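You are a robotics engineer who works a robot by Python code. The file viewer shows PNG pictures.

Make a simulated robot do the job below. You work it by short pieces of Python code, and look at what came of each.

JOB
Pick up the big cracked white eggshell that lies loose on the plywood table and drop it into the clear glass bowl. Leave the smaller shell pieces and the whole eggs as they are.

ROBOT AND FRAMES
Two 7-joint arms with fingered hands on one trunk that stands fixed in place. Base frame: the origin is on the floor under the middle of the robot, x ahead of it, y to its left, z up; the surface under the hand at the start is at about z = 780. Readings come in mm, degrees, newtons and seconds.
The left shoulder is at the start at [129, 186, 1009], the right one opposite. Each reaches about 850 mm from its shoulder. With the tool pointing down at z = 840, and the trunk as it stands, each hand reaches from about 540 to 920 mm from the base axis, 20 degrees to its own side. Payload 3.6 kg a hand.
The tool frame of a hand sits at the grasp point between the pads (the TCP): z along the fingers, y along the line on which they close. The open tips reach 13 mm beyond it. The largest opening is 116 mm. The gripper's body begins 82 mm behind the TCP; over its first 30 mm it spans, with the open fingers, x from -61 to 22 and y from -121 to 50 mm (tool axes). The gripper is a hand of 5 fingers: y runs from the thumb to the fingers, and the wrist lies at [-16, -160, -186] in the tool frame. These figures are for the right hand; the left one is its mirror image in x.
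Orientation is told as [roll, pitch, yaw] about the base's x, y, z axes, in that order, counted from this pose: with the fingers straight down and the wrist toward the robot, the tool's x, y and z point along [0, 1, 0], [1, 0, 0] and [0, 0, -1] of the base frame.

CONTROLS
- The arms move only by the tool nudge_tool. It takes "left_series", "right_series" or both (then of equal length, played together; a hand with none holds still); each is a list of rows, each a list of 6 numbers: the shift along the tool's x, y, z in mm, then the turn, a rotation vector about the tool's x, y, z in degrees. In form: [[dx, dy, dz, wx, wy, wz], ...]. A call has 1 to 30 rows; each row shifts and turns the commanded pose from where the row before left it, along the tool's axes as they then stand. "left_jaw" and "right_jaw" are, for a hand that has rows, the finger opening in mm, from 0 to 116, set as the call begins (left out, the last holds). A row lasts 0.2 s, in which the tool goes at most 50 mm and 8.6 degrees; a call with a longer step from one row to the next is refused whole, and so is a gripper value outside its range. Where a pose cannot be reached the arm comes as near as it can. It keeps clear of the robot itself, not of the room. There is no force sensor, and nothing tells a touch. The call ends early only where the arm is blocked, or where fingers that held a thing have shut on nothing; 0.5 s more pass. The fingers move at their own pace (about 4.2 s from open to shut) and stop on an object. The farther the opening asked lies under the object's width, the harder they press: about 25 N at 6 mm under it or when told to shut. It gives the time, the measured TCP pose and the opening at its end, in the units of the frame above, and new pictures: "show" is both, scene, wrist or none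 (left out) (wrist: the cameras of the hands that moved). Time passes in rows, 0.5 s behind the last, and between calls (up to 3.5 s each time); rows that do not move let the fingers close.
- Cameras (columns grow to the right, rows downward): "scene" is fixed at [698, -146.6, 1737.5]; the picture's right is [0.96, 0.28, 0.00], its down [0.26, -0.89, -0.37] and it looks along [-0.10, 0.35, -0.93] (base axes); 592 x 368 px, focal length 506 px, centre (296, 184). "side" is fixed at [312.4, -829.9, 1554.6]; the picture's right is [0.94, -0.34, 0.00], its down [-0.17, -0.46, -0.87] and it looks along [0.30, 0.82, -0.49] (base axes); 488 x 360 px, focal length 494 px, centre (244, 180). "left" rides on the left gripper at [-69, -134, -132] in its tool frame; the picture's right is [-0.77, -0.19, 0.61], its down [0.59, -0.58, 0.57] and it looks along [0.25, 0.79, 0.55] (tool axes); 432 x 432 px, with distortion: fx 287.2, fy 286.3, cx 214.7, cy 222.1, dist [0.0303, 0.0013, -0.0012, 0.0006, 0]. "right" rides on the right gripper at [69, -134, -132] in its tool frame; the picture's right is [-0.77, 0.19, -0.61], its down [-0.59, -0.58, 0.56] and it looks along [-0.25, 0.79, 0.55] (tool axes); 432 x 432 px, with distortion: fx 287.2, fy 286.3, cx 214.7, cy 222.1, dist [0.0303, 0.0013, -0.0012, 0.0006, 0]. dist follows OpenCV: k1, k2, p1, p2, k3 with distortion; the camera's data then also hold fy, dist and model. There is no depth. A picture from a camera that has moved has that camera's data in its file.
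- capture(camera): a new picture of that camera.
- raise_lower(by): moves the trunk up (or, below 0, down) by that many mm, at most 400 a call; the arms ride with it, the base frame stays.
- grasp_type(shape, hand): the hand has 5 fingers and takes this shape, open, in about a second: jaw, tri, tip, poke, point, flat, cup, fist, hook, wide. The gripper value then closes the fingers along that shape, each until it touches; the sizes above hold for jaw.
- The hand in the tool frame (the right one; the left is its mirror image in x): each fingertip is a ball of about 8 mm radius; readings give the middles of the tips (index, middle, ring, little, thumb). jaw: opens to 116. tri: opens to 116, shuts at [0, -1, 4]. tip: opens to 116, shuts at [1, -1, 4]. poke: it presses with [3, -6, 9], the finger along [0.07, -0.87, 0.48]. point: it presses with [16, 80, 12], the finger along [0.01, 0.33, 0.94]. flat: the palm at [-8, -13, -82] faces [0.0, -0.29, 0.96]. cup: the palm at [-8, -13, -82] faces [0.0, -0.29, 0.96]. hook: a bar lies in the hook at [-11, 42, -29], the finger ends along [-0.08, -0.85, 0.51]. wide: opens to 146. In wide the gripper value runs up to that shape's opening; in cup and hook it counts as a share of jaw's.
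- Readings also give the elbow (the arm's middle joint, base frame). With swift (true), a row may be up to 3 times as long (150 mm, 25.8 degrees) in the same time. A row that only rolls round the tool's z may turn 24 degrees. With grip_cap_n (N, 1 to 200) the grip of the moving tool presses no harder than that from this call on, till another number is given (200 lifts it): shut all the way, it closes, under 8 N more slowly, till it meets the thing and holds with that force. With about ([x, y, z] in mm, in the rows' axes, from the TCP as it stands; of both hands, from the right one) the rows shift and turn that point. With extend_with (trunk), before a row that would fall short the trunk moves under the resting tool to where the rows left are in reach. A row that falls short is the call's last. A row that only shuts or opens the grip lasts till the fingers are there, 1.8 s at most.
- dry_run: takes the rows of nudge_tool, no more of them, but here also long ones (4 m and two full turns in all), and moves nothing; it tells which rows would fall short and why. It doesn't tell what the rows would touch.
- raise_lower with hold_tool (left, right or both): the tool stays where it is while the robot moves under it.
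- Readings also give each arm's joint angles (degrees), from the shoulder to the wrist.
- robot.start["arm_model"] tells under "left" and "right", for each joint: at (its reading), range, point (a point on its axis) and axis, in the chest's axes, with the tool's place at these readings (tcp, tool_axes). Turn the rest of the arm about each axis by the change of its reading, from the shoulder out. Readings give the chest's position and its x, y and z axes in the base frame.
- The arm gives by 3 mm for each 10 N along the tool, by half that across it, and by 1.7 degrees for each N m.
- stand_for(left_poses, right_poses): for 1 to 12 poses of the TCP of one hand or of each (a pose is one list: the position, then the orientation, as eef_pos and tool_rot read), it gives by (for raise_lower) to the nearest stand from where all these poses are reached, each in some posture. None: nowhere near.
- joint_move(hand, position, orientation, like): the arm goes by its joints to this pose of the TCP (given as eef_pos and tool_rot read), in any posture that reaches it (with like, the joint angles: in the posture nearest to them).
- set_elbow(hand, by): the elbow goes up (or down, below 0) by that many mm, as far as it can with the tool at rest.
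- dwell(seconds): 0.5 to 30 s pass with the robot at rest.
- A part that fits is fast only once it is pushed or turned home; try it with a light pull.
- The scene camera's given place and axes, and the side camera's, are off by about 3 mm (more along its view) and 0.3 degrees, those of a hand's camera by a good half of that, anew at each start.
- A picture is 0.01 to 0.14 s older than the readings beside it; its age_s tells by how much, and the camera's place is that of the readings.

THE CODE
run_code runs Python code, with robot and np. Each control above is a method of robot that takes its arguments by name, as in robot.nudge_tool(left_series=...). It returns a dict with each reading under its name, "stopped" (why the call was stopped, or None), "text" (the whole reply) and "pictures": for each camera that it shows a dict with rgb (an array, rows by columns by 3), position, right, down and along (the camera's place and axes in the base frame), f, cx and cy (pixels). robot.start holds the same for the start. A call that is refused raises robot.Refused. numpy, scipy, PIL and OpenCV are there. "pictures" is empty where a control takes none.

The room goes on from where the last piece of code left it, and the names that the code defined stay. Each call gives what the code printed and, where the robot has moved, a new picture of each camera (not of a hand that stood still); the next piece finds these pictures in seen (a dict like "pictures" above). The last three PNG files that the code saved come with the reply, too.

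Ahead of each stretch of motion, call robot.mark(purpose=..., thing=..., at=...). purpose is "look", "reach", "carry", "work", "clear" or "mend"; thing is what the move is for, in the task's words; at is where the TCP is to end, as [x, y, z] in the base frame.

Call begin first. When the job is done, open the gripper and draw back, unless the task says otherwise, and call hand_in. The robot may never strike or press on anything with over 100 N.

Request:
begin()

```text
The code runs in /workdir/runs/start0.
time_s: 0.0
left_eef_pos: [512.9, 259.8, 1134.9]
left_tool_rot: [0.0, 0.0, 0.0]
left_gripper_width: 116.0
left_shape: jaw
left_fingertips: [[-8.6, 66.4, 4.9], [9.8, 66.8, 4.9], [28.1, 65.6, 0.7], [42.8, 65.6, -20.1], [0.9, -66.9, 4.2]]
left_joint angles: [95.5, 80.3, -9.5, 109.5, 81.1, -115.2, 43.7]
left_elbow: [298.9, 437.1, 1086.4]
right_eef_pos: [469.3, -146.3, 1097.6]
right_tool_rot: [0.1, 0.0, -0.1]
right_gripper_width: 115.7
right_shape: jaw
right_fingertips: [[9.2, 66.0, 4.7], [-9.7, 66.0, 5.1], [-28.3, 66.3, -0.1], [-44.5, 66.2, -19.8], [-0.2, -67.1, 3.9]]
right_joint angles: [111.1, 74.3, -27.4, 126.0, 88.5, -115.2, 72.3]
right_elbow: [327.7, -400.8, 1120.6]
trunk travel left (down, up): [-192.0, 570.0]
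chest position: [85.3, -0.6, 999.8]
chest axes: [[0.9591, -0.0002, -0.283], [0.0002, 1.0, -0.0001], [0.283, 0.0, 0.9591]]
at 0 s; pictures: scene, right, left, side
```

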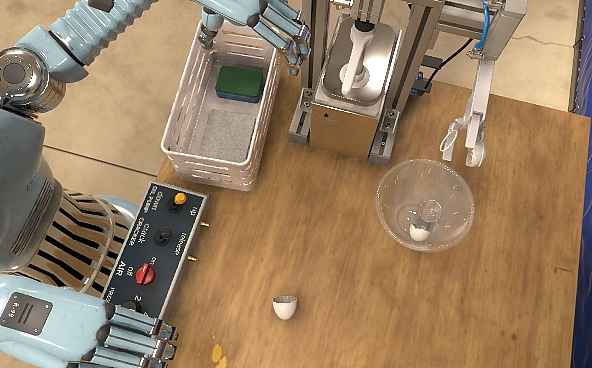

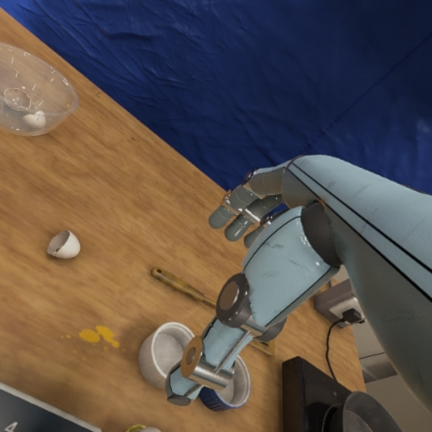

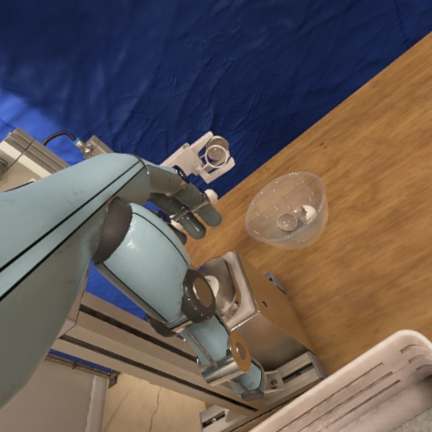

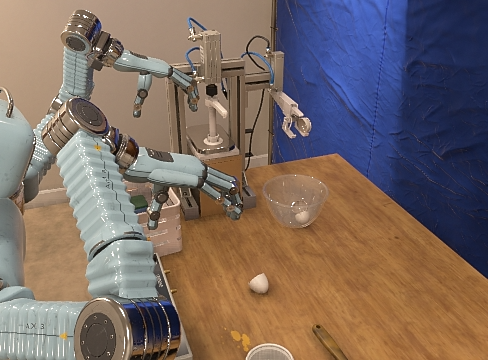

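```python
from PIL import Image
import cv2, json
S=robot.start
print(S.keys())
P=S['pictures']
for k,v in P.items():
    print(k,{a:(b if a!='rgb' else b.shape) for a,b in v.items()})
print(S['arm_model'])
def crop(p,box,s,name):
    im=Image.fromarray(p['rgb']).crop(box); im=im.resize((im.width*s,im.height*s),Image.BICUBIC); im.save(name); return im
a=crop(P['scene'],(255,280,315,340),8,'a.png')
b=crop(P['side'],(230,255,290,315),8,'b.png')
c=crop(P['right'],(35,215,95,275),8,'c.png')
```

```text
dict_keys(['stopped', 'text', 'time_s', 'left_eef_pos', 'left_tool_rot', 'left_gripper_width', 'left_shape', 'left_fingertips', 'left_joint angles', 'left_elbow', 'right_eef_pos', 'right_tool_rot', 'right_gripper_width', 'right_shape', 'right_fingertips', 'right_joint angles', 'right_elbow', 'trunk travel left (down, up)', 'chest position', 'chest axes', 'pictures', 'arm_model'])
scene {'position': array([ 698. , -146.6, 1737.5]), 'right': array([0.9597, 0.2809, 0.    ]), 'down': array([ 0.2614, -0.8933, -0.3657]), 'along': array([-0.1027,  0.351 , -0.9307]), 'f': 505.5, 'cx': 296.0, 'cy': 184.0, 'age_s': 0.109, 'rgb': (368, 592, 3)}
right {'position': array([ 334.8,  -76.8, 1230.1]), 'right': array([ 0.1894, -0.768 ,  0.6118]), 'down': array([-0.5769, -0.5912, -0.5637]), 'along': array([ 0.7946, -0.2462, -0.555 ]), 'f': 287.2, 'cx': 214.7, 'cy': 222.1, 'fy': 286.3, 'dist': array([ 0.0303,  0.0013, -0.0012,  0.0006,  0.    ]), 'model': 'radial', 'age_s': 0.123, 'rgb': (432, 432, 3)}
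left {'position': array([ 378.4,  191.2, 1266.7]), 'right': array([-0.1875, -0.77  , -0.6099]), 'down': array([-0.5778,  0.5885, -0.5655]), 'along': array([ 0.7944,  0.2463, -0.5552]), 'f': 287.2, 'cx': 214.7, 'cy': 222.1, 'fy': 286.3, 'dist': array([ 0.0303,  0.0013, -0.0012,  0.0006,  0.    ]), 'model': 'radial', 'age_s': 0.109, 'rgb': (432, 432, 3)}
side {'position': array([ 312.4, -829.9, 1554.6]), 'right': array([ 0.9397, -0.3419,  0.    ]), 'down': array([-0.1668, -0.4584, -0.8729]), 'along': array([ 0.2985,  0.8203, -0.4878]), 'f': 494.5, 'cx': 244.0, 'cy': 180.0, 'age_s': 0.126, 'rgb': (360, 488, 3)}
{'left': {'at': [95.51, 80.33, -9.54, 109.52, 81.11, -115.17, 43.7], 'range': [[-66.0, 170.0], [-23.0, 147.0], [-147.0, 147.0], [2.0, 144.0], [-164.0, 164.0], [-115.0, 115.0], [-172.0, 172.0]], 'point': [[19.6, 124.5, 0.0], [39.6, 186.0, 21.1], [81.6, 264.6, 49.7], [181.3, 437.3, 143.5], [184.9, 399.2, 232.2], [165.1, 276.7, 383.8], [214.7, 276.7, 360.0]], 'axis': [[0.0001, -0.9553, -0.2956], [-0.0964, -0.2942, 0.9509], [-0.4495, -0.8395, -0.3053], [0.8918, -0.4017, -0.2083], [0.101, 0.6253, -0.7738], [-0.298, -0.7231, -0.6232], [-0.9021, -0.0003, 0.4316]], 'slides': [False, False, False, False, False, False, False], 'tcp': [371.4, 260.6, 250.3], 'tool_axes': [[-0.0003, 1.0, 0.0], [0.9592, 0.0003, 0.2828], [0.2828, 0.0001, -0.9592]]}, 'right': {'at': [111.13, 74.29, -27.43, 126.04, 88.54, -115.16, 72.3], 'range': [[-66.0, 170.0], [-23.0, 147.0], [-147.0, 147.0], [2.0, 144.0], [-164.0, 164.0], [-115.0, 115.0], [-172.0, 172.0]], 'point': [[19.6, -124.7, 0.0], [38.3, -184.6, 26.2], [85.7, -254.3, 66.9], [197.5, -401.5, 186.8], [185.7, -330.6, 251.4], [133.8, -161.7, 335.9], [183.4, -161.7, 312.1]], 'axis': [[-0.0001, -0.9554, 0.2955], [0.3608, -0.2756, -0.891], [0.5065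, -0.7443, 0.4353], [-0.8613, -0.413, 0.2961], [-0.2652, 0.8623, 0.4314], [0.4114, -0.3034, 0.8595], [0.902, 0.0003, -0.4317]], 'slides': [False, False, False, False, False, False, False], 'tcp': [340.1, -145.5, 202.4], 'tool_axes': [[-0.0005, 1.0, -0.0005], [0.9592, 0.0006, 0.2828], [0.2828, -0.0003, -0.9592]]}}
at 0 s; pictures: a.png, b.png, c.png
```

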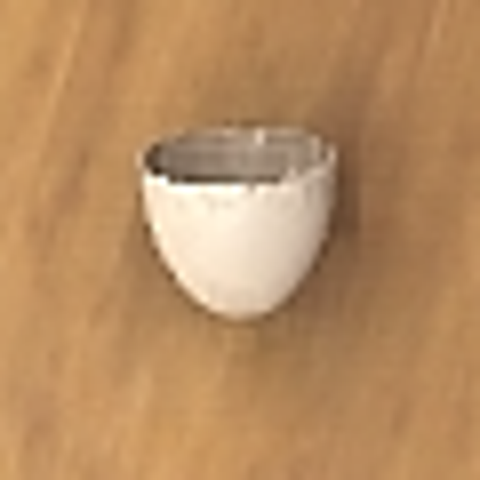

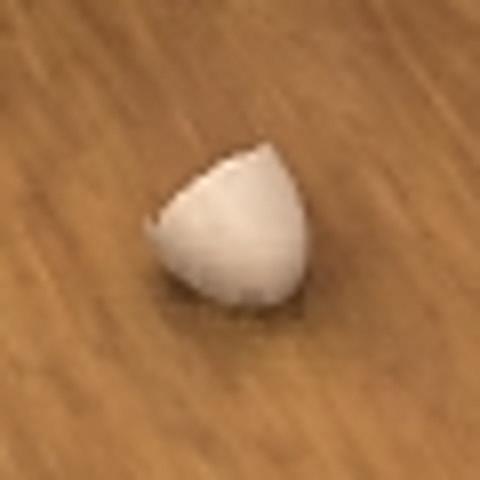

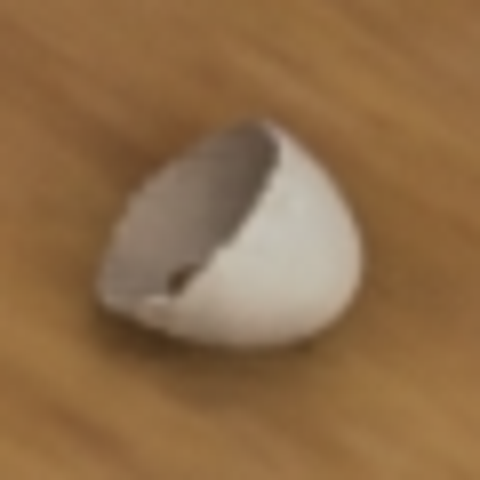

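```python
crop(P['scene'],(0,0,592,368),3,'a.png')
crop(P['side'],(0,0,488,360),3,'b.png')
crop(P['right'],(0,0,432,432),3,'c.png')
```

```text
at 0 s; pictures: a.png, b.png, c.png
```

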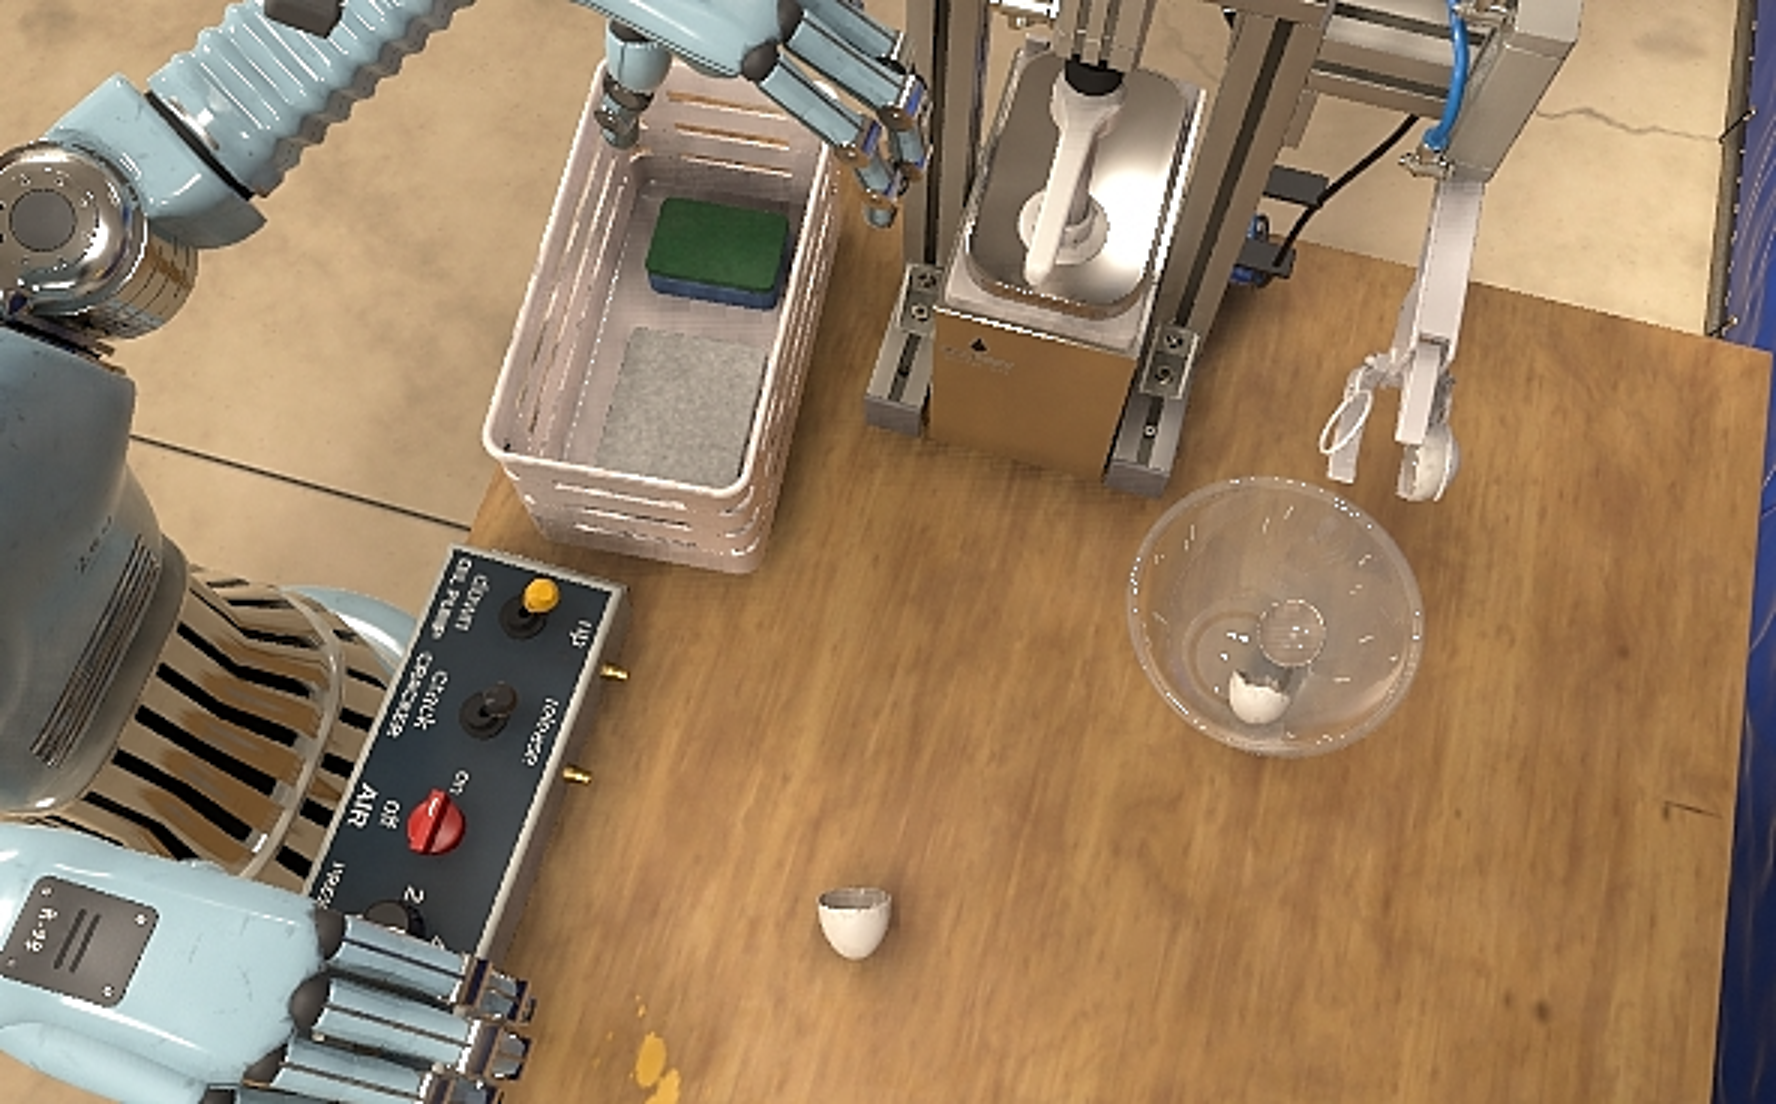

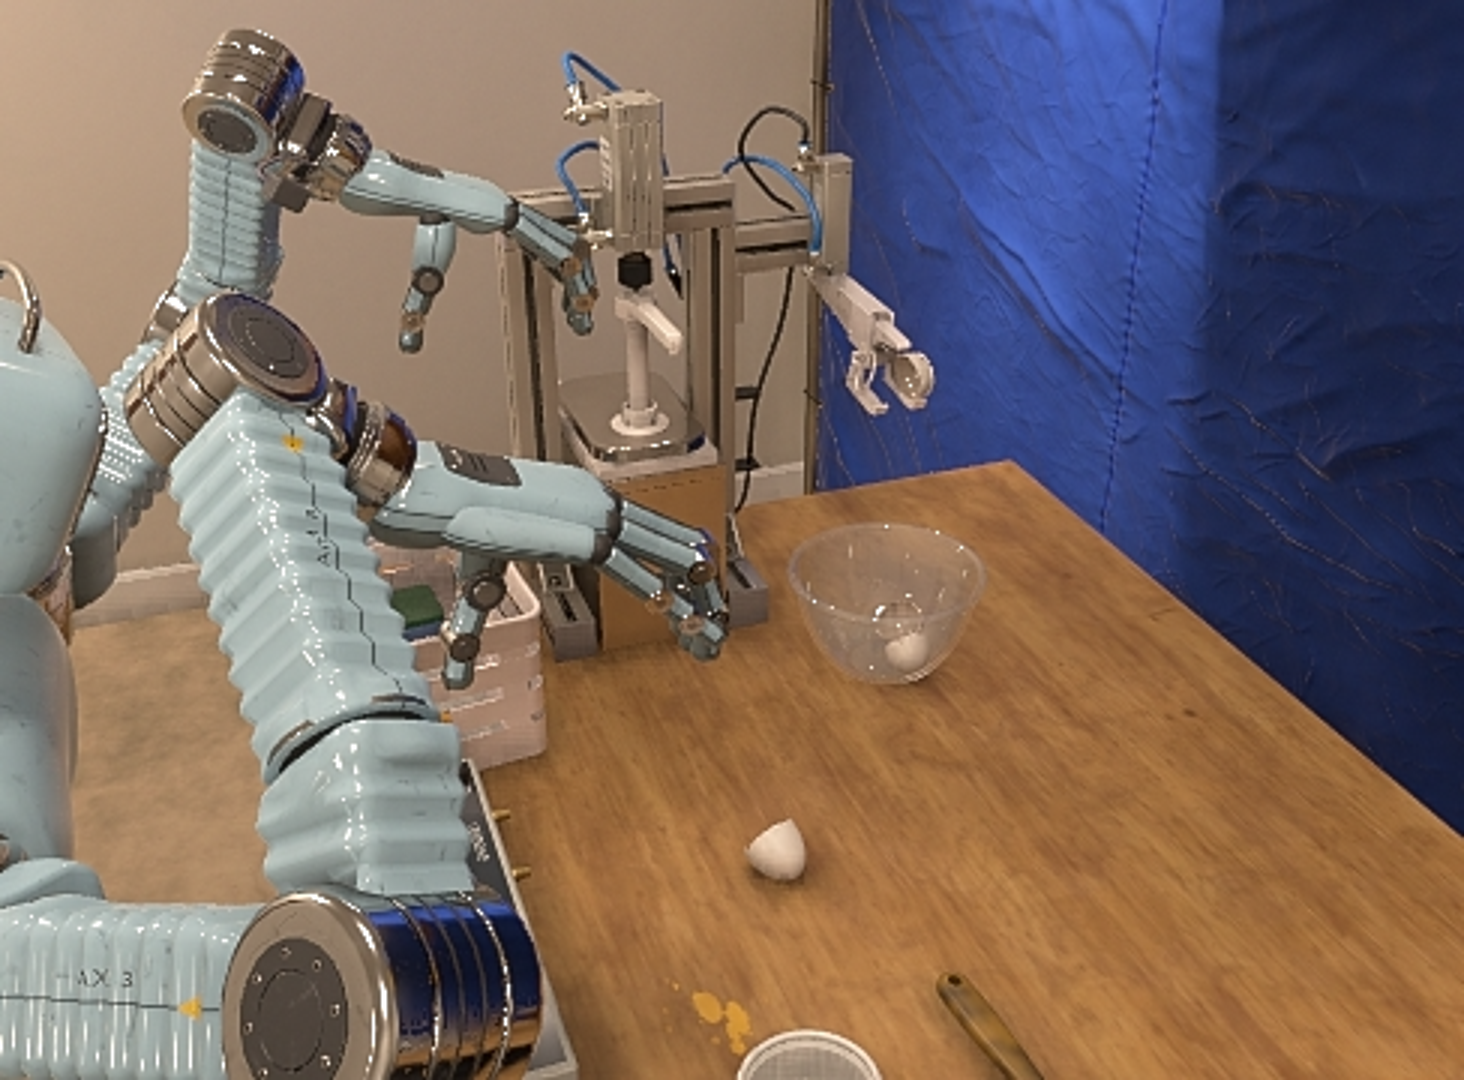

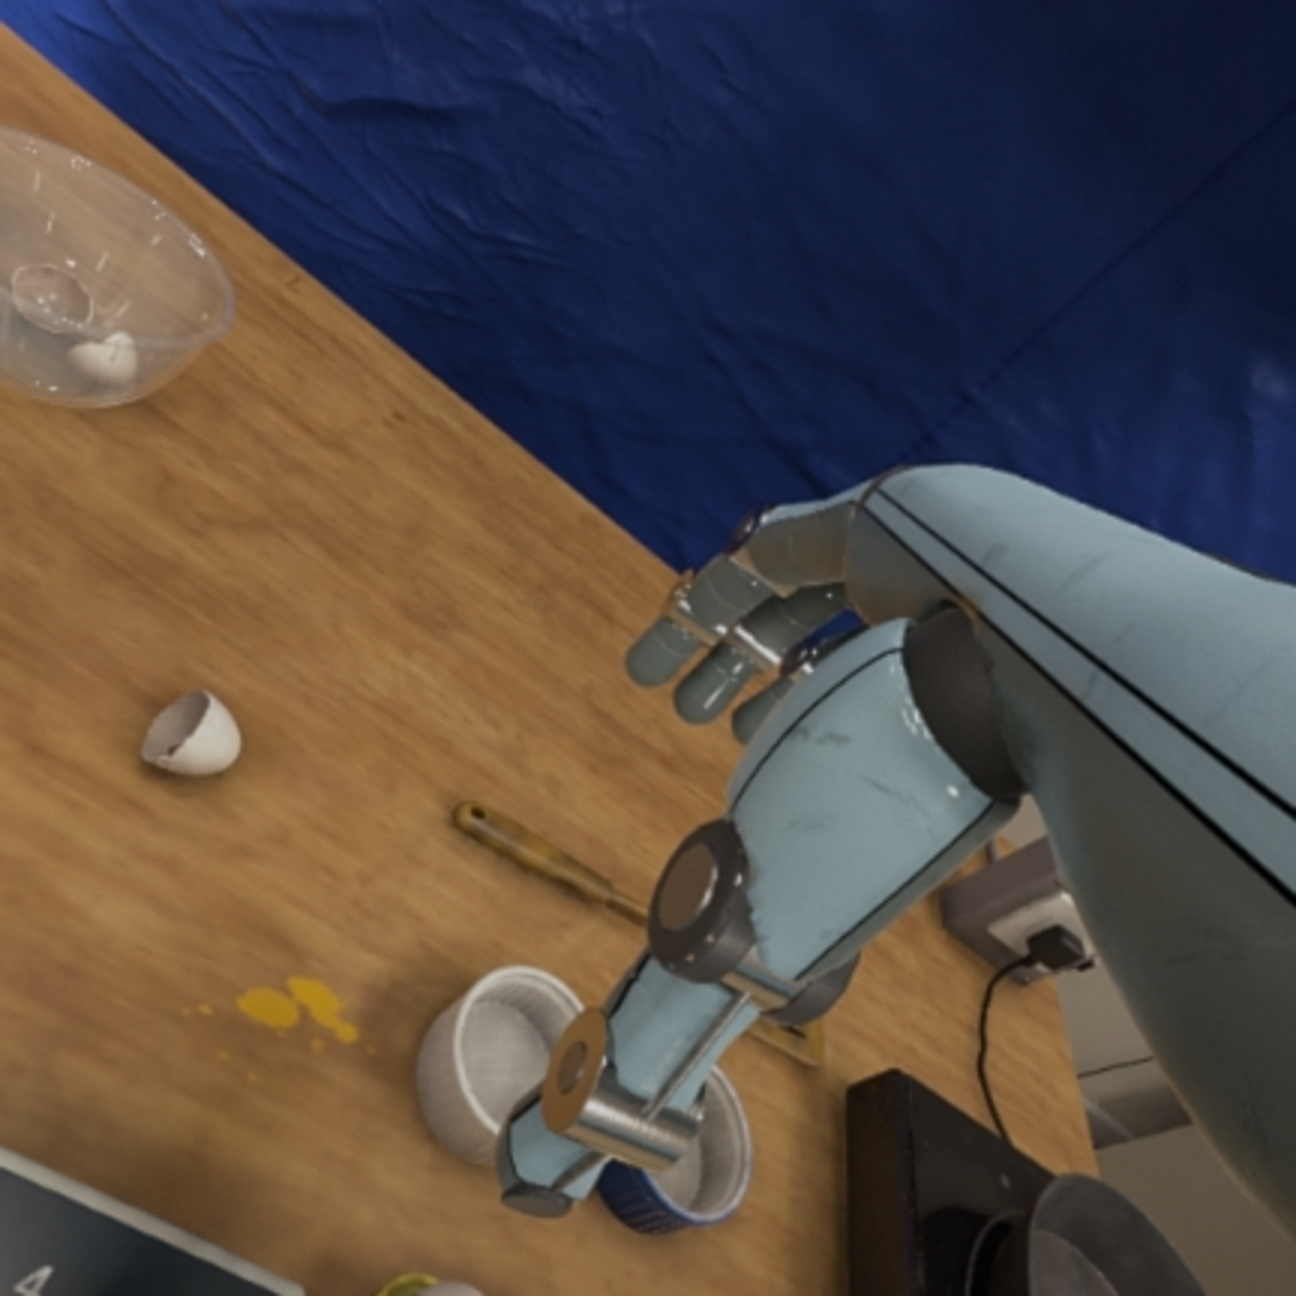

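```python
from scipy.optimize import least_squares
from scipy.spatial.transform import Rotation as Rot
def Kof(p): return np.array([[p['f'],0,p['cx']],[0,p.get('fy',p['f']),p['cy']],[0,0,1.]])
def Rof(p): return np.array([p['right'],p['down'],p['along']])
def ray(p,uv):
    x=cv2.undistortPoints(np.array([[uv]],float),Kof(p),np.array(p.get('dist',np.zeros(5))))[0,0]
    d=Rof(p).T@np.array([x[0],x[1],1]); return np.array(p['position']),d/np.linalg.norm(d)
def proj(p,X):
    X=np.atleast_2d(X).astype(float); Xc=(X-p['position'])@Rof(p).T
    return cv2.projectPoints(Xc,np.zeros(3),np.zeros(3),Kof(p),np.array(p.get('dist',np.zeros(5))))[0][:,0]
def tri(obs):
    A=np.zeros((3,3));b=np.zeros(3);rs=[]
    for p,uv in obs:
        o,d=ray(p,uv);M=np.eye(3)-np.outer(d,d);A+=M;b+=M@o;rs.append((o,M))
    X=np.linalg.solve(A,b);return X.round(1),[round(float(np.linalg.norm(M@(X-o))),1) for o,M in rs]
def onz(p,uv,z):
    o,d=ray(p,uv);return (o+d*(z-o[2])/d[2]).round(1)
t=lambda u,v:(u/3-.5+.0,v/3-.5+.0)
sc,sd,rc,lc=P['scene'],P['side'],P['right'],P['left']
print('shell',tri([(sc,t(855,918)),(sd,t(778,851)),(rc,t(194,735))]))
print('stain',tri([(sc,t(651,1058)),(sd,t(707,1004)),(rc,t(268,1008))]))
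print('knot',tri([(sc,t(1541,1012)),(sd,t(1189,713)),(rc,t(398,416))]))
print('corner',tri([(sc,t(1770,352)),(sd,t(1012,460))]))
print('cracker',tri([(sc,t(1343,480)),(sd,t(878,412))]),tri([(sc,t(1418,498)),(sd,t(915,407))]))
print('piece in bowl',tri([(sc,t(1258,700)),(sd,t(907,652)),(rc,t(105,360)),(lc,(309,213))]))
print('ctrl corner',tri([(sc,t(625,588)),(sd,t(468,762))]))
print('ramekin',tri([(rc,t(530,1050)),(sd,t(810,1080))]))
crop(P['left'],(150,110,350,270),6,'a.png')
crop(P['scene'],(360,100,510,260),7,'b.png')
crop(P['side'],(240,80,350,240),7,'c.png')
```

```text
shell (array([640.7, -26.6, 800.4]), [0.7, 0.7, 0.7])
stain (array([ 545.2, -137.9,  783.1]), [1.7, 1.4, 2.2])
knot (array([1055.4,   38.4,  782.2]), [0.8, 1.4, 0.7])
corner (array([1152.7,  532.7,  788.3]), [3.4, 3.4])
cracker (array([ 830. ,  225.2, 1029.1]), [1.3, 1.3]) (array([ 868. ,  227.7, 1026.8]), [2.5, 2.5])
piece in bowl (array([846.9, 176.1, 806.4]), [2.1, 2.4, 2.6, 0.6])
ctrl corner (array([439. , 128.2, 825.5]), [2.6, 2.6])
ramekin (array([ 567.8, -259.1,  831.6]), [1.8, 1.8])
at 0 s; pictures: a.png, b.png, c.png
```

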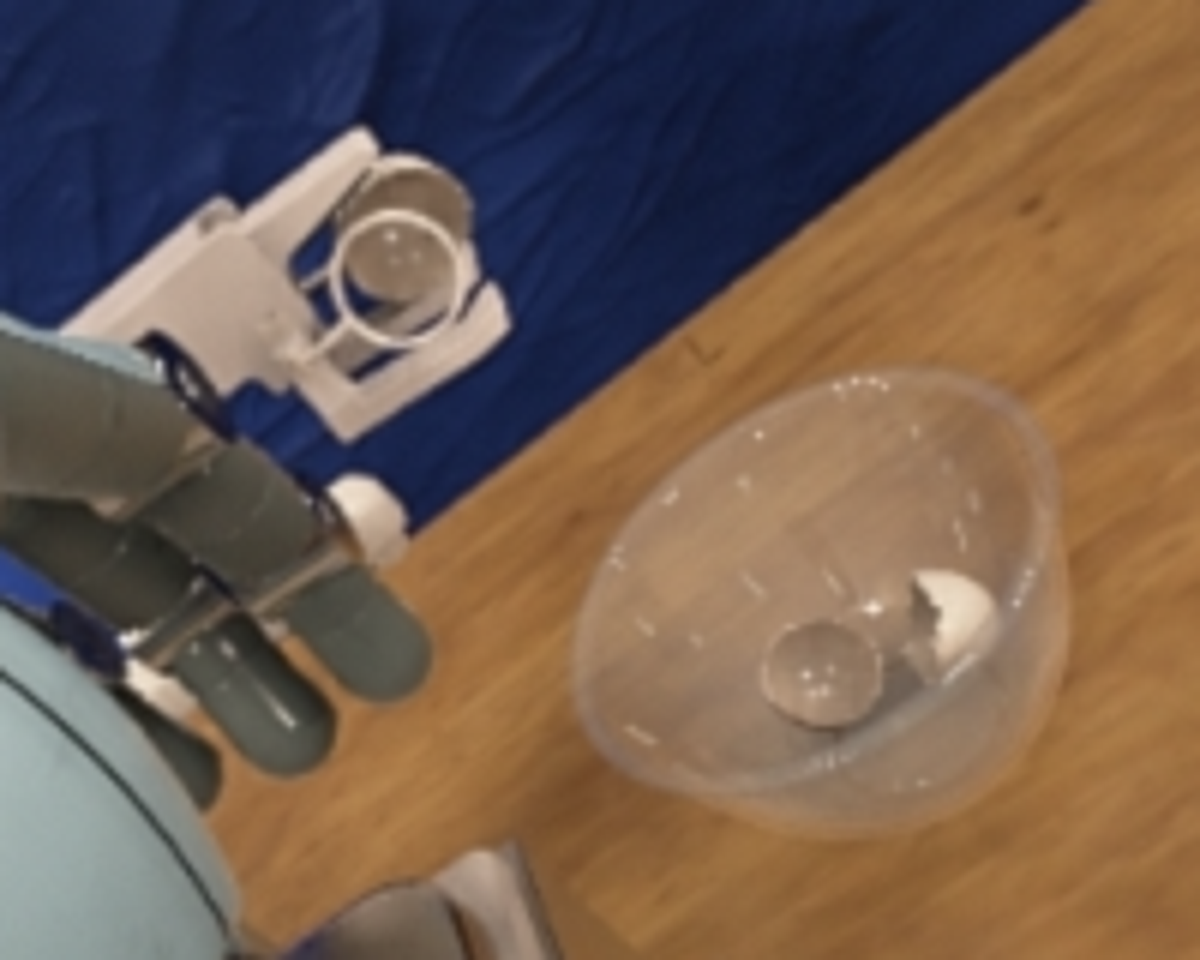

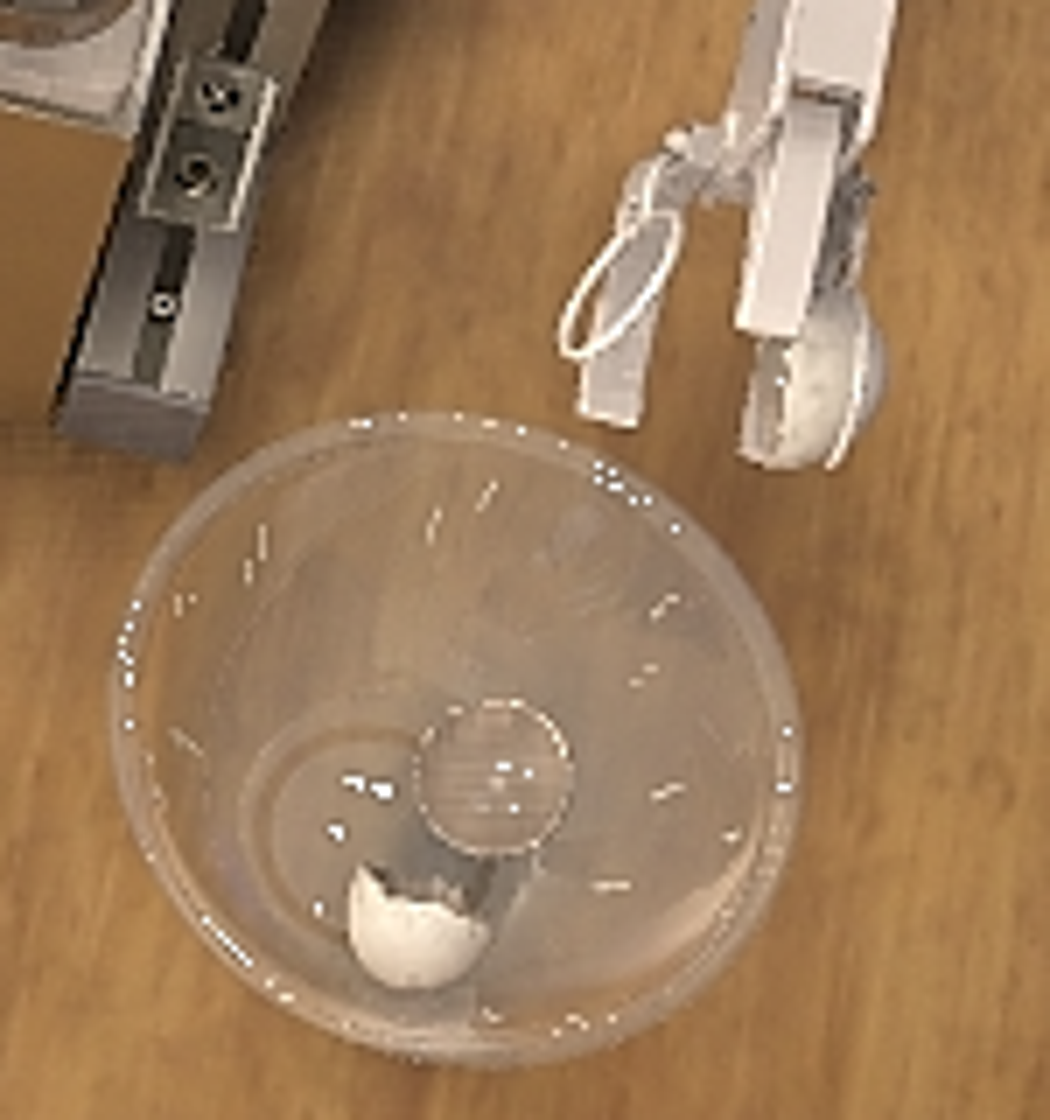

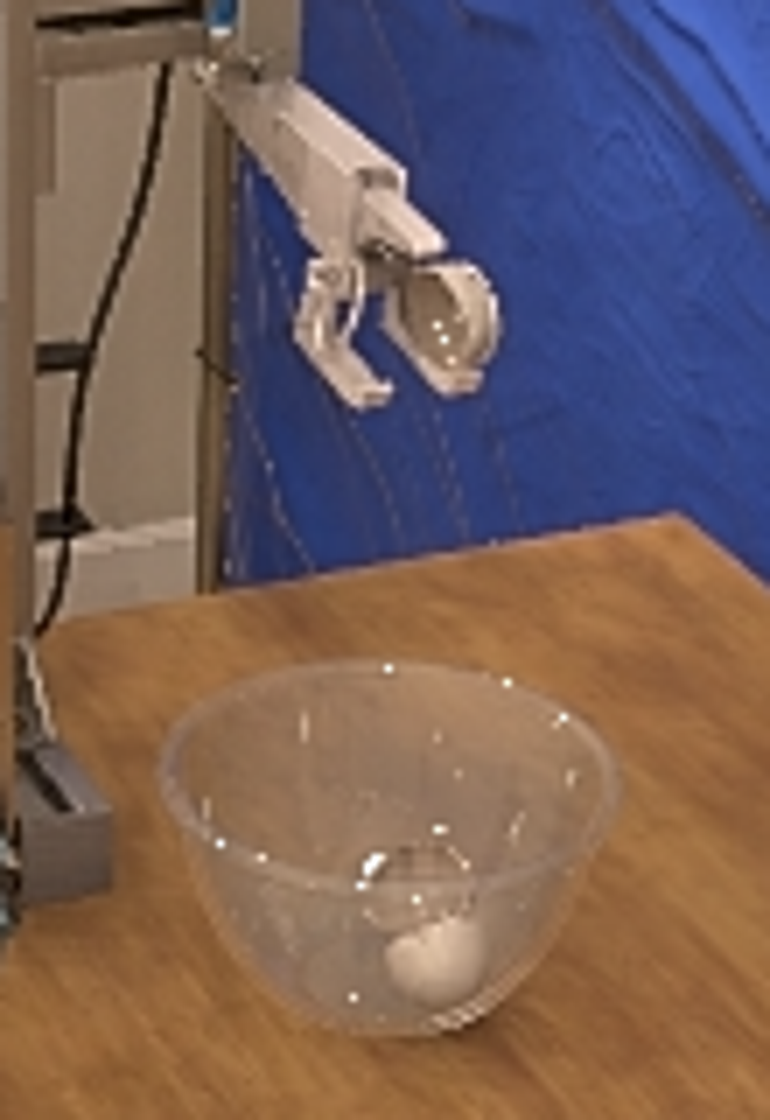

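```python
cp=lambda box,s,pts:[(box[0]+u/s-.5,box[1]+v/s-.5) for u,v in pts]
rim=[(sc,cp((360,100),7,[(110,690),(160,540),(280,440),(430,410),(600,455),(740,570),(803,770),(750,950),(640,1040),(500,1066),(330,1030),(170,900)])),
     (sd,cp((240,80),7,[(158,775),(220,695),(390,658),(560,705),(623,785),(560,862),(390,897),(220,852)])),
     (lc,cp((150,110),6,[(572,670),(610,550),(750,415),(920,366),(1030,420),(1060,510),(620,770)]))]
def res(q):
    r=[]
    for p,pts in rim:
        for uv in pts:
            o,d=ray(p,uv);X=o+d*(q[2]-o[2])/d[2]
            r.append(np.linalg.norm(X[:2]-q[:2])-q[3])
    return r
s=least_squares(res,[840,190,880,85]);print('bowl',s.x.round(1),np.round(s.fun,1))
bowl=s.x
# shell outlines
out=[(sc,cp((255,280),8,[(140,165),(148,215),(170,265),(205,305),(240,319),(280,300),(312,255),(332,200),(336,155),(300,132),(240,127),(180,135)])),
     (sd,cp((230,255),8,[(146,228),(175,197),(220,162),(268,143),(295,185),(310,240),(300,285),(260,306),(215,297),(175,272)])),
     (rc,cp((35,215),8,[(97,295),(110,245),(145,185),(200,140),(258,118),(305,150),(345,205),(363,260),(345,310),(300,338),(240,348),(170,335),(130,315)]))]
rimo=[(sc,cp((255,280),8,[(140,165),(170,182),(240,187),(300,177),(336,155),(300,132),(240,127),(180,135)])),
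     (sd,cp((230,255),8,[(146,228),(175,197),(220,162),(268,143)])),
     (rc,cp((35,215),8,[(97,295),(110,245),(145,185),(200,140),(258,118),(280,150),(260,205),(220,250),(170,295),(130,305)]))]
def axes(q):
    az,el=np.radians(q[3:5]);a=np.array([np.cos(el)*np.cos(az),np.cos(el)*np.sin(az),np.sin(el)])
    e1=np.cross(a,[0,0,1]);e1/=np.linalg.norm(e1);e2=np.cross(e1,a);return a,e1,e2
def model(q,n=60):
    a,e1,e2=axes(q);r,L,h=q[5:8]
    th=np.linspace(0,2*np.pi,n,endpoint=False);C=np.outer(np.cos(th),e1)+np.outer(np.sin(th),e2)
    ph=np.linspace(-np.pi/2,np.arcsin(np.clip(h/L,-1,1)),25)
    return np.array([q[:3]+a*L*np.sin(f)+r*np.cos(f)*C for f in ph])
def res2(q):
    M=model(q);r=[]
    for i,((p,pts),(p2,pr)) in enumerate(zip(out,rimo)):
        off=q[8+2*i:10+2*i]
        uv=proj(p,M.reshape(-1,3))+off;m=uv.mean(0).round(-1);H=cv2.convexHull((uv-m).astype(np.float32))
        r+=[cv2.pointPolygonTest(H,tuple(np.array(x)-m),True) for x in pts]
        H=(proj(p,M[-1])+off-m).astype(np.float32)
        r+=[cv2.pointPolygonTest(H,tuple(np.array(x)-m),True) for x in pr]
        r+=list(off*0.3)
    return np.array(r)
from scipy.optimize._numdiff import approx_derivative
s=least_squares(res2,[638,-18,805,105,30,22,35,3,0,0,0,0,0,0],jac=lambda q:approx_derivative(res2,q,abs_step=0.05));q=s.x
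print(q.round(1),np.abs(s.fun).mean());M=model(q);print(M.reshape(-1,3).min(0),M.reshape(-1,3).max(0),axes(q))
```

```text
bowl [836.6 207.4 879.8  89.4] [ 0.6  0.4 -0.3 -1.3 -2.5 -1.7 -2.2  0.6  1.7  0.6  0.8  1.5 -0.2 -2.6
  2.7  0.6  0.2 -1.6  1.6  0.9  1.6  1.4  1.1 -0.8 -3.7 -1.4  2. ]
[ 6.353e+02 -1.400e+01  8.073e+02  1.080e+02  2.540e+01  2.260e+01
  3.940e+01 -2.400e+00  7.000e-01  7.000e-01  6.000e-01 -5.000e-01
  3.000e-01  5.000e-01] 0.16310977294265153
[614.34014019 -49.77387933 780.73928602] [659.6724113   -4.49904106 826.63478841] (array([-0.27861727,  0.85907906,  0.42936649]), array([ 0.95122378,  0.30850173, -0.        ]), array([ 0.1324603 , -0.40842362,  0.90313034]))
at 0 s; pictures: none, as the robot has not moved
```

```python
c1=lambda box,s,u,v:cp(box,s,[(u,v)])[0]
print('piece2 rim centre',tri([(sc,c1((360,100),7,494,778)),(sd,c1((240,80),7,418,888)),(lc,c1((150,110),6,822,673)),(rc,t(52,298))]))
print('piece1',tri([(sc,c1((360,100),7,415,925)),(sd,c1((240,80),7,437,960)),(lc,c1((150,110),6,950,622)),(rc,t(105,360))]))
print('bowl floor ring',onz(sc,c1((360,100),7,240,830),785),onz(sc,c1((360,100),7,272,830),787),onz(sc,c1((360,100),7,370,705),785))
print('nozzle',tri([(sc,t(1038,280)),(sd,t(675,345))]))
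print('frame foot',tri([(sc,t(1168,473)),(sd,t(767,590))]))
print('dispenser corner',tri([(sc,t(1140,355)),(sd,t(722,462))]))
print('cracker top finger',tri([(sc,c1((360,100),7,768,332)),(sd,c1((240,80),7,428,248))]))
R0=np.array([[0,1,0],[1,0,0],[0,0,-1.]]).T
def RM(rpy): return Rot.from_euler('xyz',rpy,degrees=True).as_matrix()@R0
def rows_from(p0,R_0,poses):
    rows=[];p=np.array(p0,float);R=R_0
    for pp,RR in poses:
        rows.append(list(R.T@(pp-p))+list(Rot.from_matrix(R.T@RR).as_rotvec(degrees=True)));p=np.array(pp,float);R=RR
    return [[round(float(x),3) for x in r] for r in rows]
p0=np.array(S['right_eef_pos']);r0=S['right_tool_rot']
for yaw in (25,35,45,55):
    W=[([630,-35,880],[0,0,18]),([639,-25,804],[0,0,18]),([660,10,920],[0,0,22]),([790,160,920],[0,0,yaw]),([820,205,840],[0,0,yaw])]
    r=robot.dry_run(right_series=rows_from(p0,RM(r0),[(np.array(a,float),RM(b)) for a,b in W]));print(yaw,r['text'])
```

```text
piece2 rim centre (array([860.6, 224.5, 809.8]), [1.6, 1.5, 1.7, 1.7])
piece1 (array([847.5, 177.6, 806.3]), [0.9, 2.0, 1.6, 3.1])
bowl floor ring [798.3 197.5 785. ] [806.7 199.3 787. ] [825.9 244.5 785. ]
nozzle (array([ 655.8,  248.9, 1105. ]), [1.5, 1.5])
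frame foot (array([759. , 306.1, 819.6]), [1.0, 1.0])
dispenser corner (array([715.8, 305.2, 963.3]), [1.3, 1.3])
cracker top finger (array([ 846.8,  221.2, 1088.8]), [0.3, 0.3])
25 right hand would fall short: row 5 (row 5: the arm is stretched; short by 63.0 mm and 0.0 degrees; the last pose is in reach with the trunk moved by -150.0 mm; with extend_with the robot looks for a place from which the rows are in reach)
right fingertips at the last pose, as now bent (base frame): [[874.0, 242.0, 834.0], [882.0, 225.0, 834.0], [890.0, 209.0, 839.0], [897.0, 194.0, 859.0], [758.0, 178.0, 835.0]]
35 right hand would fall short: row 5 (row 5: the arm is stretched; short by 73.0 mm and 0.0 degrees; the last pose is in reach with the trunk moved by -150.0 mm; with extend_with the robot looks for a place from which the rows are in reach)
right fingertips at the last pose, as now bent (base frame): [[867.0, 252.0, 834.0], [878.0, 236.0, 834.0], [889.0, 221.0, 839.0], [898.0, 208.0, 859.0], [764.0, 168.0, 835.0]]
45 right hand would fall short: row 4, 5 (row 4: the arm is stretched; short by 5.0 mm and 1.0 degrees; no clear posture reaches the last pose from here; with extend_with the robot looks for a place from which the rows are in reach)
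right fingertips at the last pose, as now bent (base frame): [[859.0, 259.0, 834.0], [872.0, 246.0, 834.0], [885.0, 233.0, 839.0], [896.0, 222.0, 859.0], [771.0, 159.0, 836.0]]
55 right hand would fall short: row 4, 5 (row 4: the arm is stretched; short by 17.0 mm and 3.0 degrees; no clear posture reaches the last pose from here; with extend_with the robot looks for a place from which the rows are in reach)
right fingertips at the last pose, as now bent (base frame): [[849.0, 266.0, 834.0], [864.0, 255.0, 834.0], [879.0, 244.0, 839.0], [892.0, 235.0, 859.0], [780.0, 151.0, 836.0]]
at 0 s; pictures: scene, side
```

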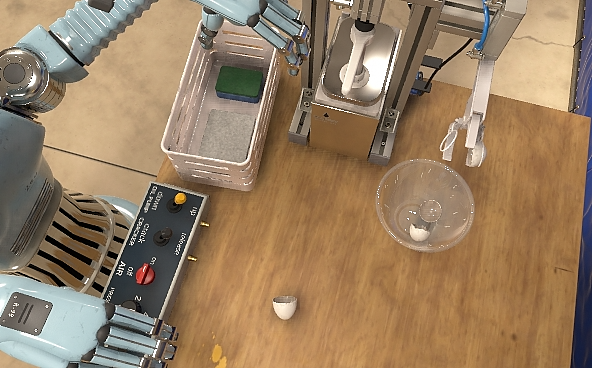

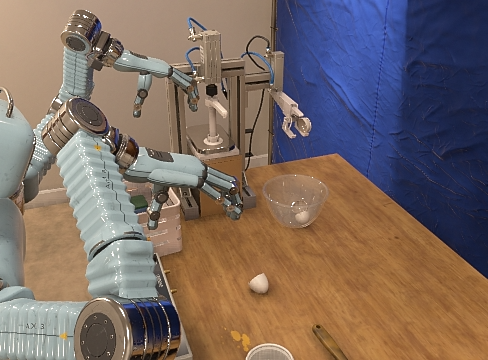

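```python
pl=np.array(S['left_eef_pos']);rl=S['left_tool_rot']
def dr(hand,W):
    p,r_=(p0,r0) if hand=='right' else (pl,rl)
    r=robot.dry_run(**{hand+'_series':rows_from(p,RM(r_),[(np.array(a,float),RM(b)) for a,b in W])});return r['text'].split('\n')[0]
for gy in (18,5,-20,-72):
  for yaw in (0,18):
    W=[([620,0,900],[0,0,gy]),([639,-25,804],[0,0,gy]),([660,10,920],[0,0,gy]),([800,180,920],[0,0,yaw]),([820,207,835],[0,0,yaw])]
    print('L',gy,yaw,dr('left',W))
for o in ([0,0,10],[0,0,0],[0,-15,20],[10,-15,20],[15,-25,20],[20,0,20],[20,-10,10]):
    W=[([639,-25,804],[0,0,18]),([660,10,920],[0,0,22]),([790,160,920],o),([820,205,850],o)]
    print('R',o,dr('right',W))
print(robot.stand_for(right_poses=[[639,-25,804,0,0,18],[820,207,835,0,0,20],[810,195,920,0,0,20]])['text'])
print(robot.stand_for(left_poses=[[639,-25,804,0,0,18],[820,207,835,0,0,18],[810,195,920,0,0,18]])['text'])
```

```text
L 18 0 every row is in reach
L 18 18 every row is in reach
L 5 0 every row is in reach
L 5 18 every row is in reach
L -20 0 every row is in reach
L -20 18 every row is in reach
L -72 0 every row is in reach
L -72 18 every row is in reach
R [0, 0, 10] right hand would fall short: row 4 (row 4: the arm is stretched; short by 66.0 mm and 0.0 degrees; no clear posture reaches the last pose from here; with extend_with the robot looks for a place from which the rows are in reach)
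R [0, 0, 0] right hand would fall short: row 4 (row 4: the arm is stretched; short by 89.0 mm and 0.0 degrees; no clear posture reaches the last pose from here; with extend_with the robot looks for a place from which the rows are in reach)
R [0, -15, 20] every row is in reach
R [10, -15, 20] every row is in reach
R [15, -25, 20] every row is in reach
R [20, 0, 20] right hand would fall short: row 4 (row 4: the arm is stretched; short by 43.0 mm and 0.0 degrees; the last pose is in reach with the trunk moved by -100.0 mm; with extend_with the robot looks for a place from which the rows are in reach)
R [20, -10, 10] every row is in reach
by: None
by: -100.0
at 0 s; pictures: scene, side
```

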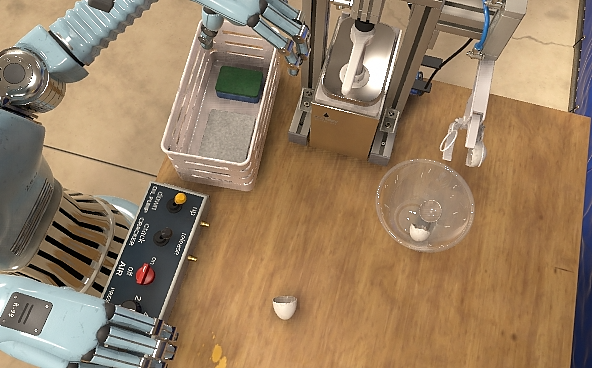

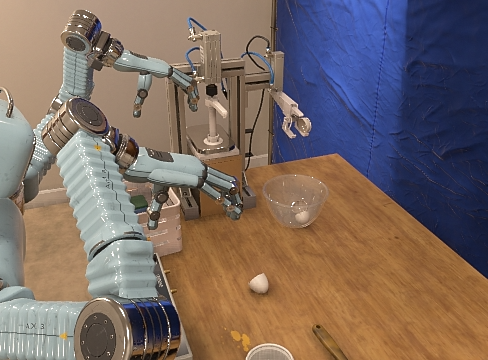

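```python
import re
def ok(pos,o):
    W=[([639,-25,804],[0,0,18]),([660,10,920],[0,0,22]),([pos[0]-20,pos[1]-25,920],o),(pos,o)]
    s=dr('right',W)
    m=re.findall(r'short by ([\d.]+) mm',s)
    return 0 if 'every row' in s else max(float(x) for x in m) if m else s
for z in (845,865):
  for yaw in (20,30,45):
    for roll in (-10,0,15):
        print(z,yaw,roll,[(pt,ok([815,214,z],[roll,pt,yaw])) for pt in (-8,-12,-15,-18,-22)])
Rr=RM(r0)
for n,o in dict(tip=[(sd,t(457,676)),(rc,t(538,1185))],ip=[(sd,t(459,640)),(rc,t(625,1100))],mcp=[(sd,t(480,586)),(rc,t(755,935))],base=[(sd,t(475,535)),(rc,t(985,720))]).items():
    X,e=tri(o);print(n,(Rr.T@(X-p0)).round(),e)
print('basket',tri([(sc,t(742,490)),(sd,t(535,612))]))
```

```text
845 20 -10 [(-8, 36.0), (-12, 9.0), (-15, 0), (-18, 0), (-22, 0)]
845 20 0 [(-8, 15.0), (-12, 0), (-15, 0), (-18, 0), (-22, 0)]
845 20 15 [(-8, 0), (-12, 0), (-15, 0), (-18, 0), (-22, 0)]
845 30 -10 [(-8, 15.0), (-12, 0), (-15, 0), (-18, 0), (-22, 0)]
845 30 0 [(-8, 15.0), (-12, 0), (-15, 0), (-18, 0), (-22, 0)]
845 30 15 [(-8, 29.0), (-12, 0), (-15, 0), (-18, 0), (-22, 0)]
845 45 -10 [(-8, 21.0), (-12, 0), (-15, 0), (-18, 0), (-22, 0)]
845 45 0 [(-8, 60.0), (-12, 26.0), (-15, 6.0), (-18, 0), (-22, 0)]
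845 45 15 [(-8, 16.0), (-12, 5.0), (-15, 71.0), (-18, 51.0), (-22, 31.0)]
865 20 -10 [(-8, 31.0), (-12, 7.0), (-15, 0), (-18, 0), (-22, 0)]
865 20 0 [(-8, 11.0), (-12, 0), (-15, 0), (-18, 0), (-22, 0)]
865 20 15 [(-8, 0), (-12, 0), (-15, 0), (-18, 0), (-22, 0)]
865 30 -10 [(-8, 11.0), (-12, 0), (-15, 0), (-18, 0), (-22, 0)]
865 30 0 [(-8, 10.0), (-12, 0), (-15, 0), (-18, 0), (-22, 0)]
865 30 15 [(-8, 22.0), (-12, 0), (-15, 0), (-18, 0), (-22, 0)]
865 45 -10 [(-8, 20.0), (-12, 0), (-15, 0), (-18, 0), (-22, 0)]
865 45 0 [(-8, 48.0), (-12, 20.0), (-15, 0), (-18, 0), (-22, 0)]
865 45 15 [(-8, 16.0), (-12, 5.0), (-15, 54.0), (-18, 41.0), (-22, 25.0)]
tip [ -2. -72.   3.] [2.7, 2.7]
ip [ -0. -67. -19.] [0.9, 0.9]
mcp [  2. -52. -49.] [0.6, 0.6]
base [  3. -47. -88.] [8.1, 8.1]
basket (array([511.3, 176.3, 922.3]), [2.6, 2.6])
at 0 s; pictures: scene, side
```

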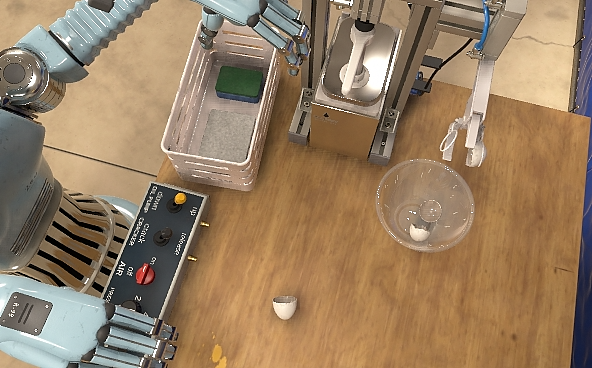

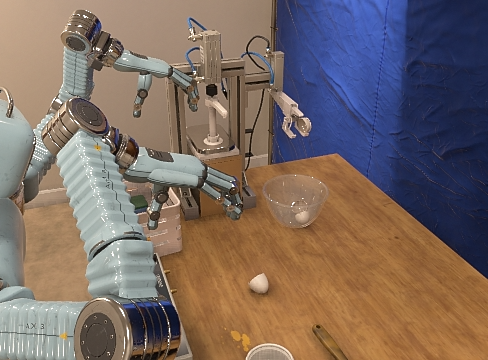

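```python
from scipy.interpolate import PchipInterpolator
def path(W,n):
    A=np.array([list(a)+list(b) for a,b in W],float)
    d=np.r_[0,np.cumsum(np.linalg.norm(np.diff(A[:,:3],axis=0),axis=1))];d/=d[-1]
    f=PchipInterpolator(d,A);u=np.linspace(0,1,n+1)[1:];u=0.75*(3*u**2-2*u**3)+0.25*u
    return [(x[:3],RM(x[3:])) for x in f(u)]
cmd=(p0.copy(),list(r0))
def go(W,n,dry=False,**kw):
    global cmd
    rows=rows_from(cmd[0],RM(cmd[1]),path([cmd]+W,n))
    if dry: return robot.dry_run(right_series=rows)
    r=robot.nudge_tool(right_series=rows,**kw);cmd=(np.array(W[-1][0],float),list(W[-1][1]));return r
pre=([638,-26,858],[0,0,18])
W=[([590,-58,960],[0,0,13]),pre]
d=go(W,11,dry=True)['text'];print(d)
if 'every row' in d:
    robot.mark(purpose='reach',thing='big cracked white eggshell',at=[639,-25,804])
    r=robot.grasp_type(shape='tri',hand='right');print(r['text'])
    r=go(W,11,right_jaw=74);print(r['text'])
```

```text
every row is in reach
right fingertips at the last pose, as now bent (base frame): [[697.0, 4.0, 853.0], [703.0, -14.0, 853.0], [709.0, -31.0, 858.0], [714.0, -46.0, 878.0], [573.0, -46.0, 854.0]]
time_s: 0.9
left_eef_pos: [512.9, 259.9, 1135.0]
left_tool_rot: [0.0, 0.0, 0.0]
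left_gripper_width: 116.0
left_shape: jaw
left_fingertips: [[-8.6, 66.4, 4.9], [9.8, 66.8, 4.9], [28.1, 65.6, 0.7], [42.8, 65.6, -20.1], [0.9, -66.9, 4.2]]
left_joint angles: [95.5, 80.3, -9.5, 109.5, 81.1, -115.2, 43.7]
left_elbow: [298.9, 437.1, 1086.4]
right_eef_pos: [469.3, -146.2, 1097.7]
right_tool_rot: [0.1, 0.0, -0.1]
right_gripper_width: 106.6
right_shape: tri
right_fingertips: [[10.6, 66.3, 4.8], [-9.7, 66.0, 5.1], [-25.5, -25.6, -48.4], [-37.7, -28.0, -52.5], [-0.2, -67.1, 3.9]]
right_joint angles: [111.2, 74.3, -27.4, 126.0, 88.5, -115.2, 72.3]
right_elbow: [326.9, -401.4, 1124.7]
trunk travel left (down, up): [-192.0, 570.0]
chest position: [85.3, -0.5, 999.8]
chest axes: [[0.9591, 0.0, -0.283], [-0.0001, 1.0, -0.0001], [0.283, 0.0001, 0.9591]]
time_s: 3.8
left_eef_pos: [512.9, 259.8, 1135.3]
left_tool_rot: [0.0, 0.0, 0.0]
left_gripper_width: 116.0
left_shape: jaw
left_fingertips: [[-8.6, 66.4, 4.9], [9.8, 66.8, 4.9], [28.1, 65.6, 0.7], [42.8, 65.6, -20.1], [0.9, -66.9, 4.2]]
left_joint angles: [95.2, 80.3, -9.5, 109.6, 81.1, -115.0, 43.8]
left_elbow: [297.6, 436.3, 1086.6]
right_eef_pos: [636.9, -23.9, 855.5]
right_tool_rot: [-0.1, 0.3, 18.2]
right_gripper_width: 72.3
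right_shape: tri
right_fingertips: [[9.0, 44.4, 5.7], [-10.5, 44.0, 3.6], [-24.5, -25.4, -51.6], [-36.7, -28.3, -59.4], [-0.6, -45.0, 5.3]]
right_joint angles: [89.1, 57.1, -57.3, 113.6, 50.4, -73.2, 60.1]
right_elbow: [389.3, -356.7, 998.2]
right joints allow a turn about the tool's z of: [110.0, -90.0]
trunk travel left (down, up): [-192.0, 570.0]
chest position: [84.5, -0.2, 1001.3]
chest axes: [[0.9596, -0.0001, -0.2813], [0.0, 1.0, -0.0002], [0.2813, 0.0001, 0.9596]]
at 4 s; pictures: scene, right, side
```

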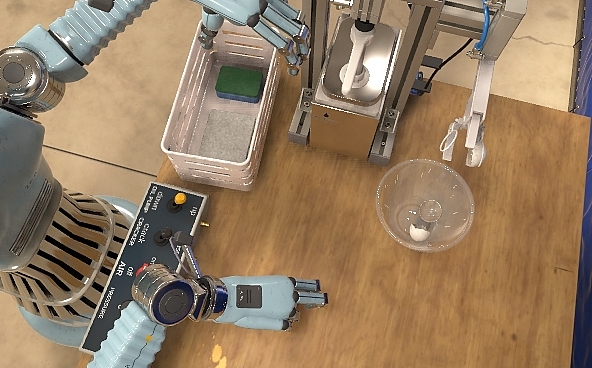

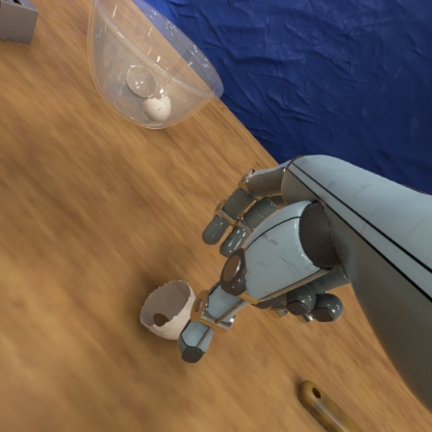

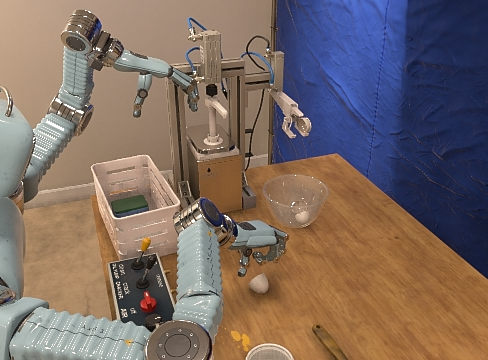

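```python
r2=robot.capture(camera='right');print({k:r2[k] for k in r2 if k.startswith('right_e') or k=='right_tool_rot'})
w=r2['pictures']['right'];w1=w;sd1=seen['side']
def overlay(p,box,s,sets,name):
    im=np.array(Image.fromarray(p['rgb']).crop(box).resize(((box[2]-box[0])*s,(box[3]-box[1])*s),Image.BICUBIC))
    for X,c in sets:
        for uv in proj(p,X): cv2.circle(im,(int((uv[0]+.5-box[0])*s),int((uv[1]+.5-box[1])*s)),2,c,-1)
    Image.fromarray(im).save(name)
def tips(r): return np.array(r['right_eef_pos'])+np.array(r['right_fingertips'])@RM(r['right_tool_rot']).T
sets=[(M[-1],(255,0,0)),(M[:,::10].reshape(-1,3),(0,0,255)),(tips(r),(0,255,0))]
overlay(w,(120,200,280,380),6,sets,'a.png')
overlay(sd1,(215,215,305,305),10,sets,'b.png')
crop(w,(70,0,240,140),6,'c.png')
print(w['position'],seen['right']['position'])
```

```text
{}
[4.877e+02 8.000e-01 9.894e+02] [4.877e+02 8.000e-01 9.894e+02]
at 4 s; pictures: a.png, b.png, c.png
```

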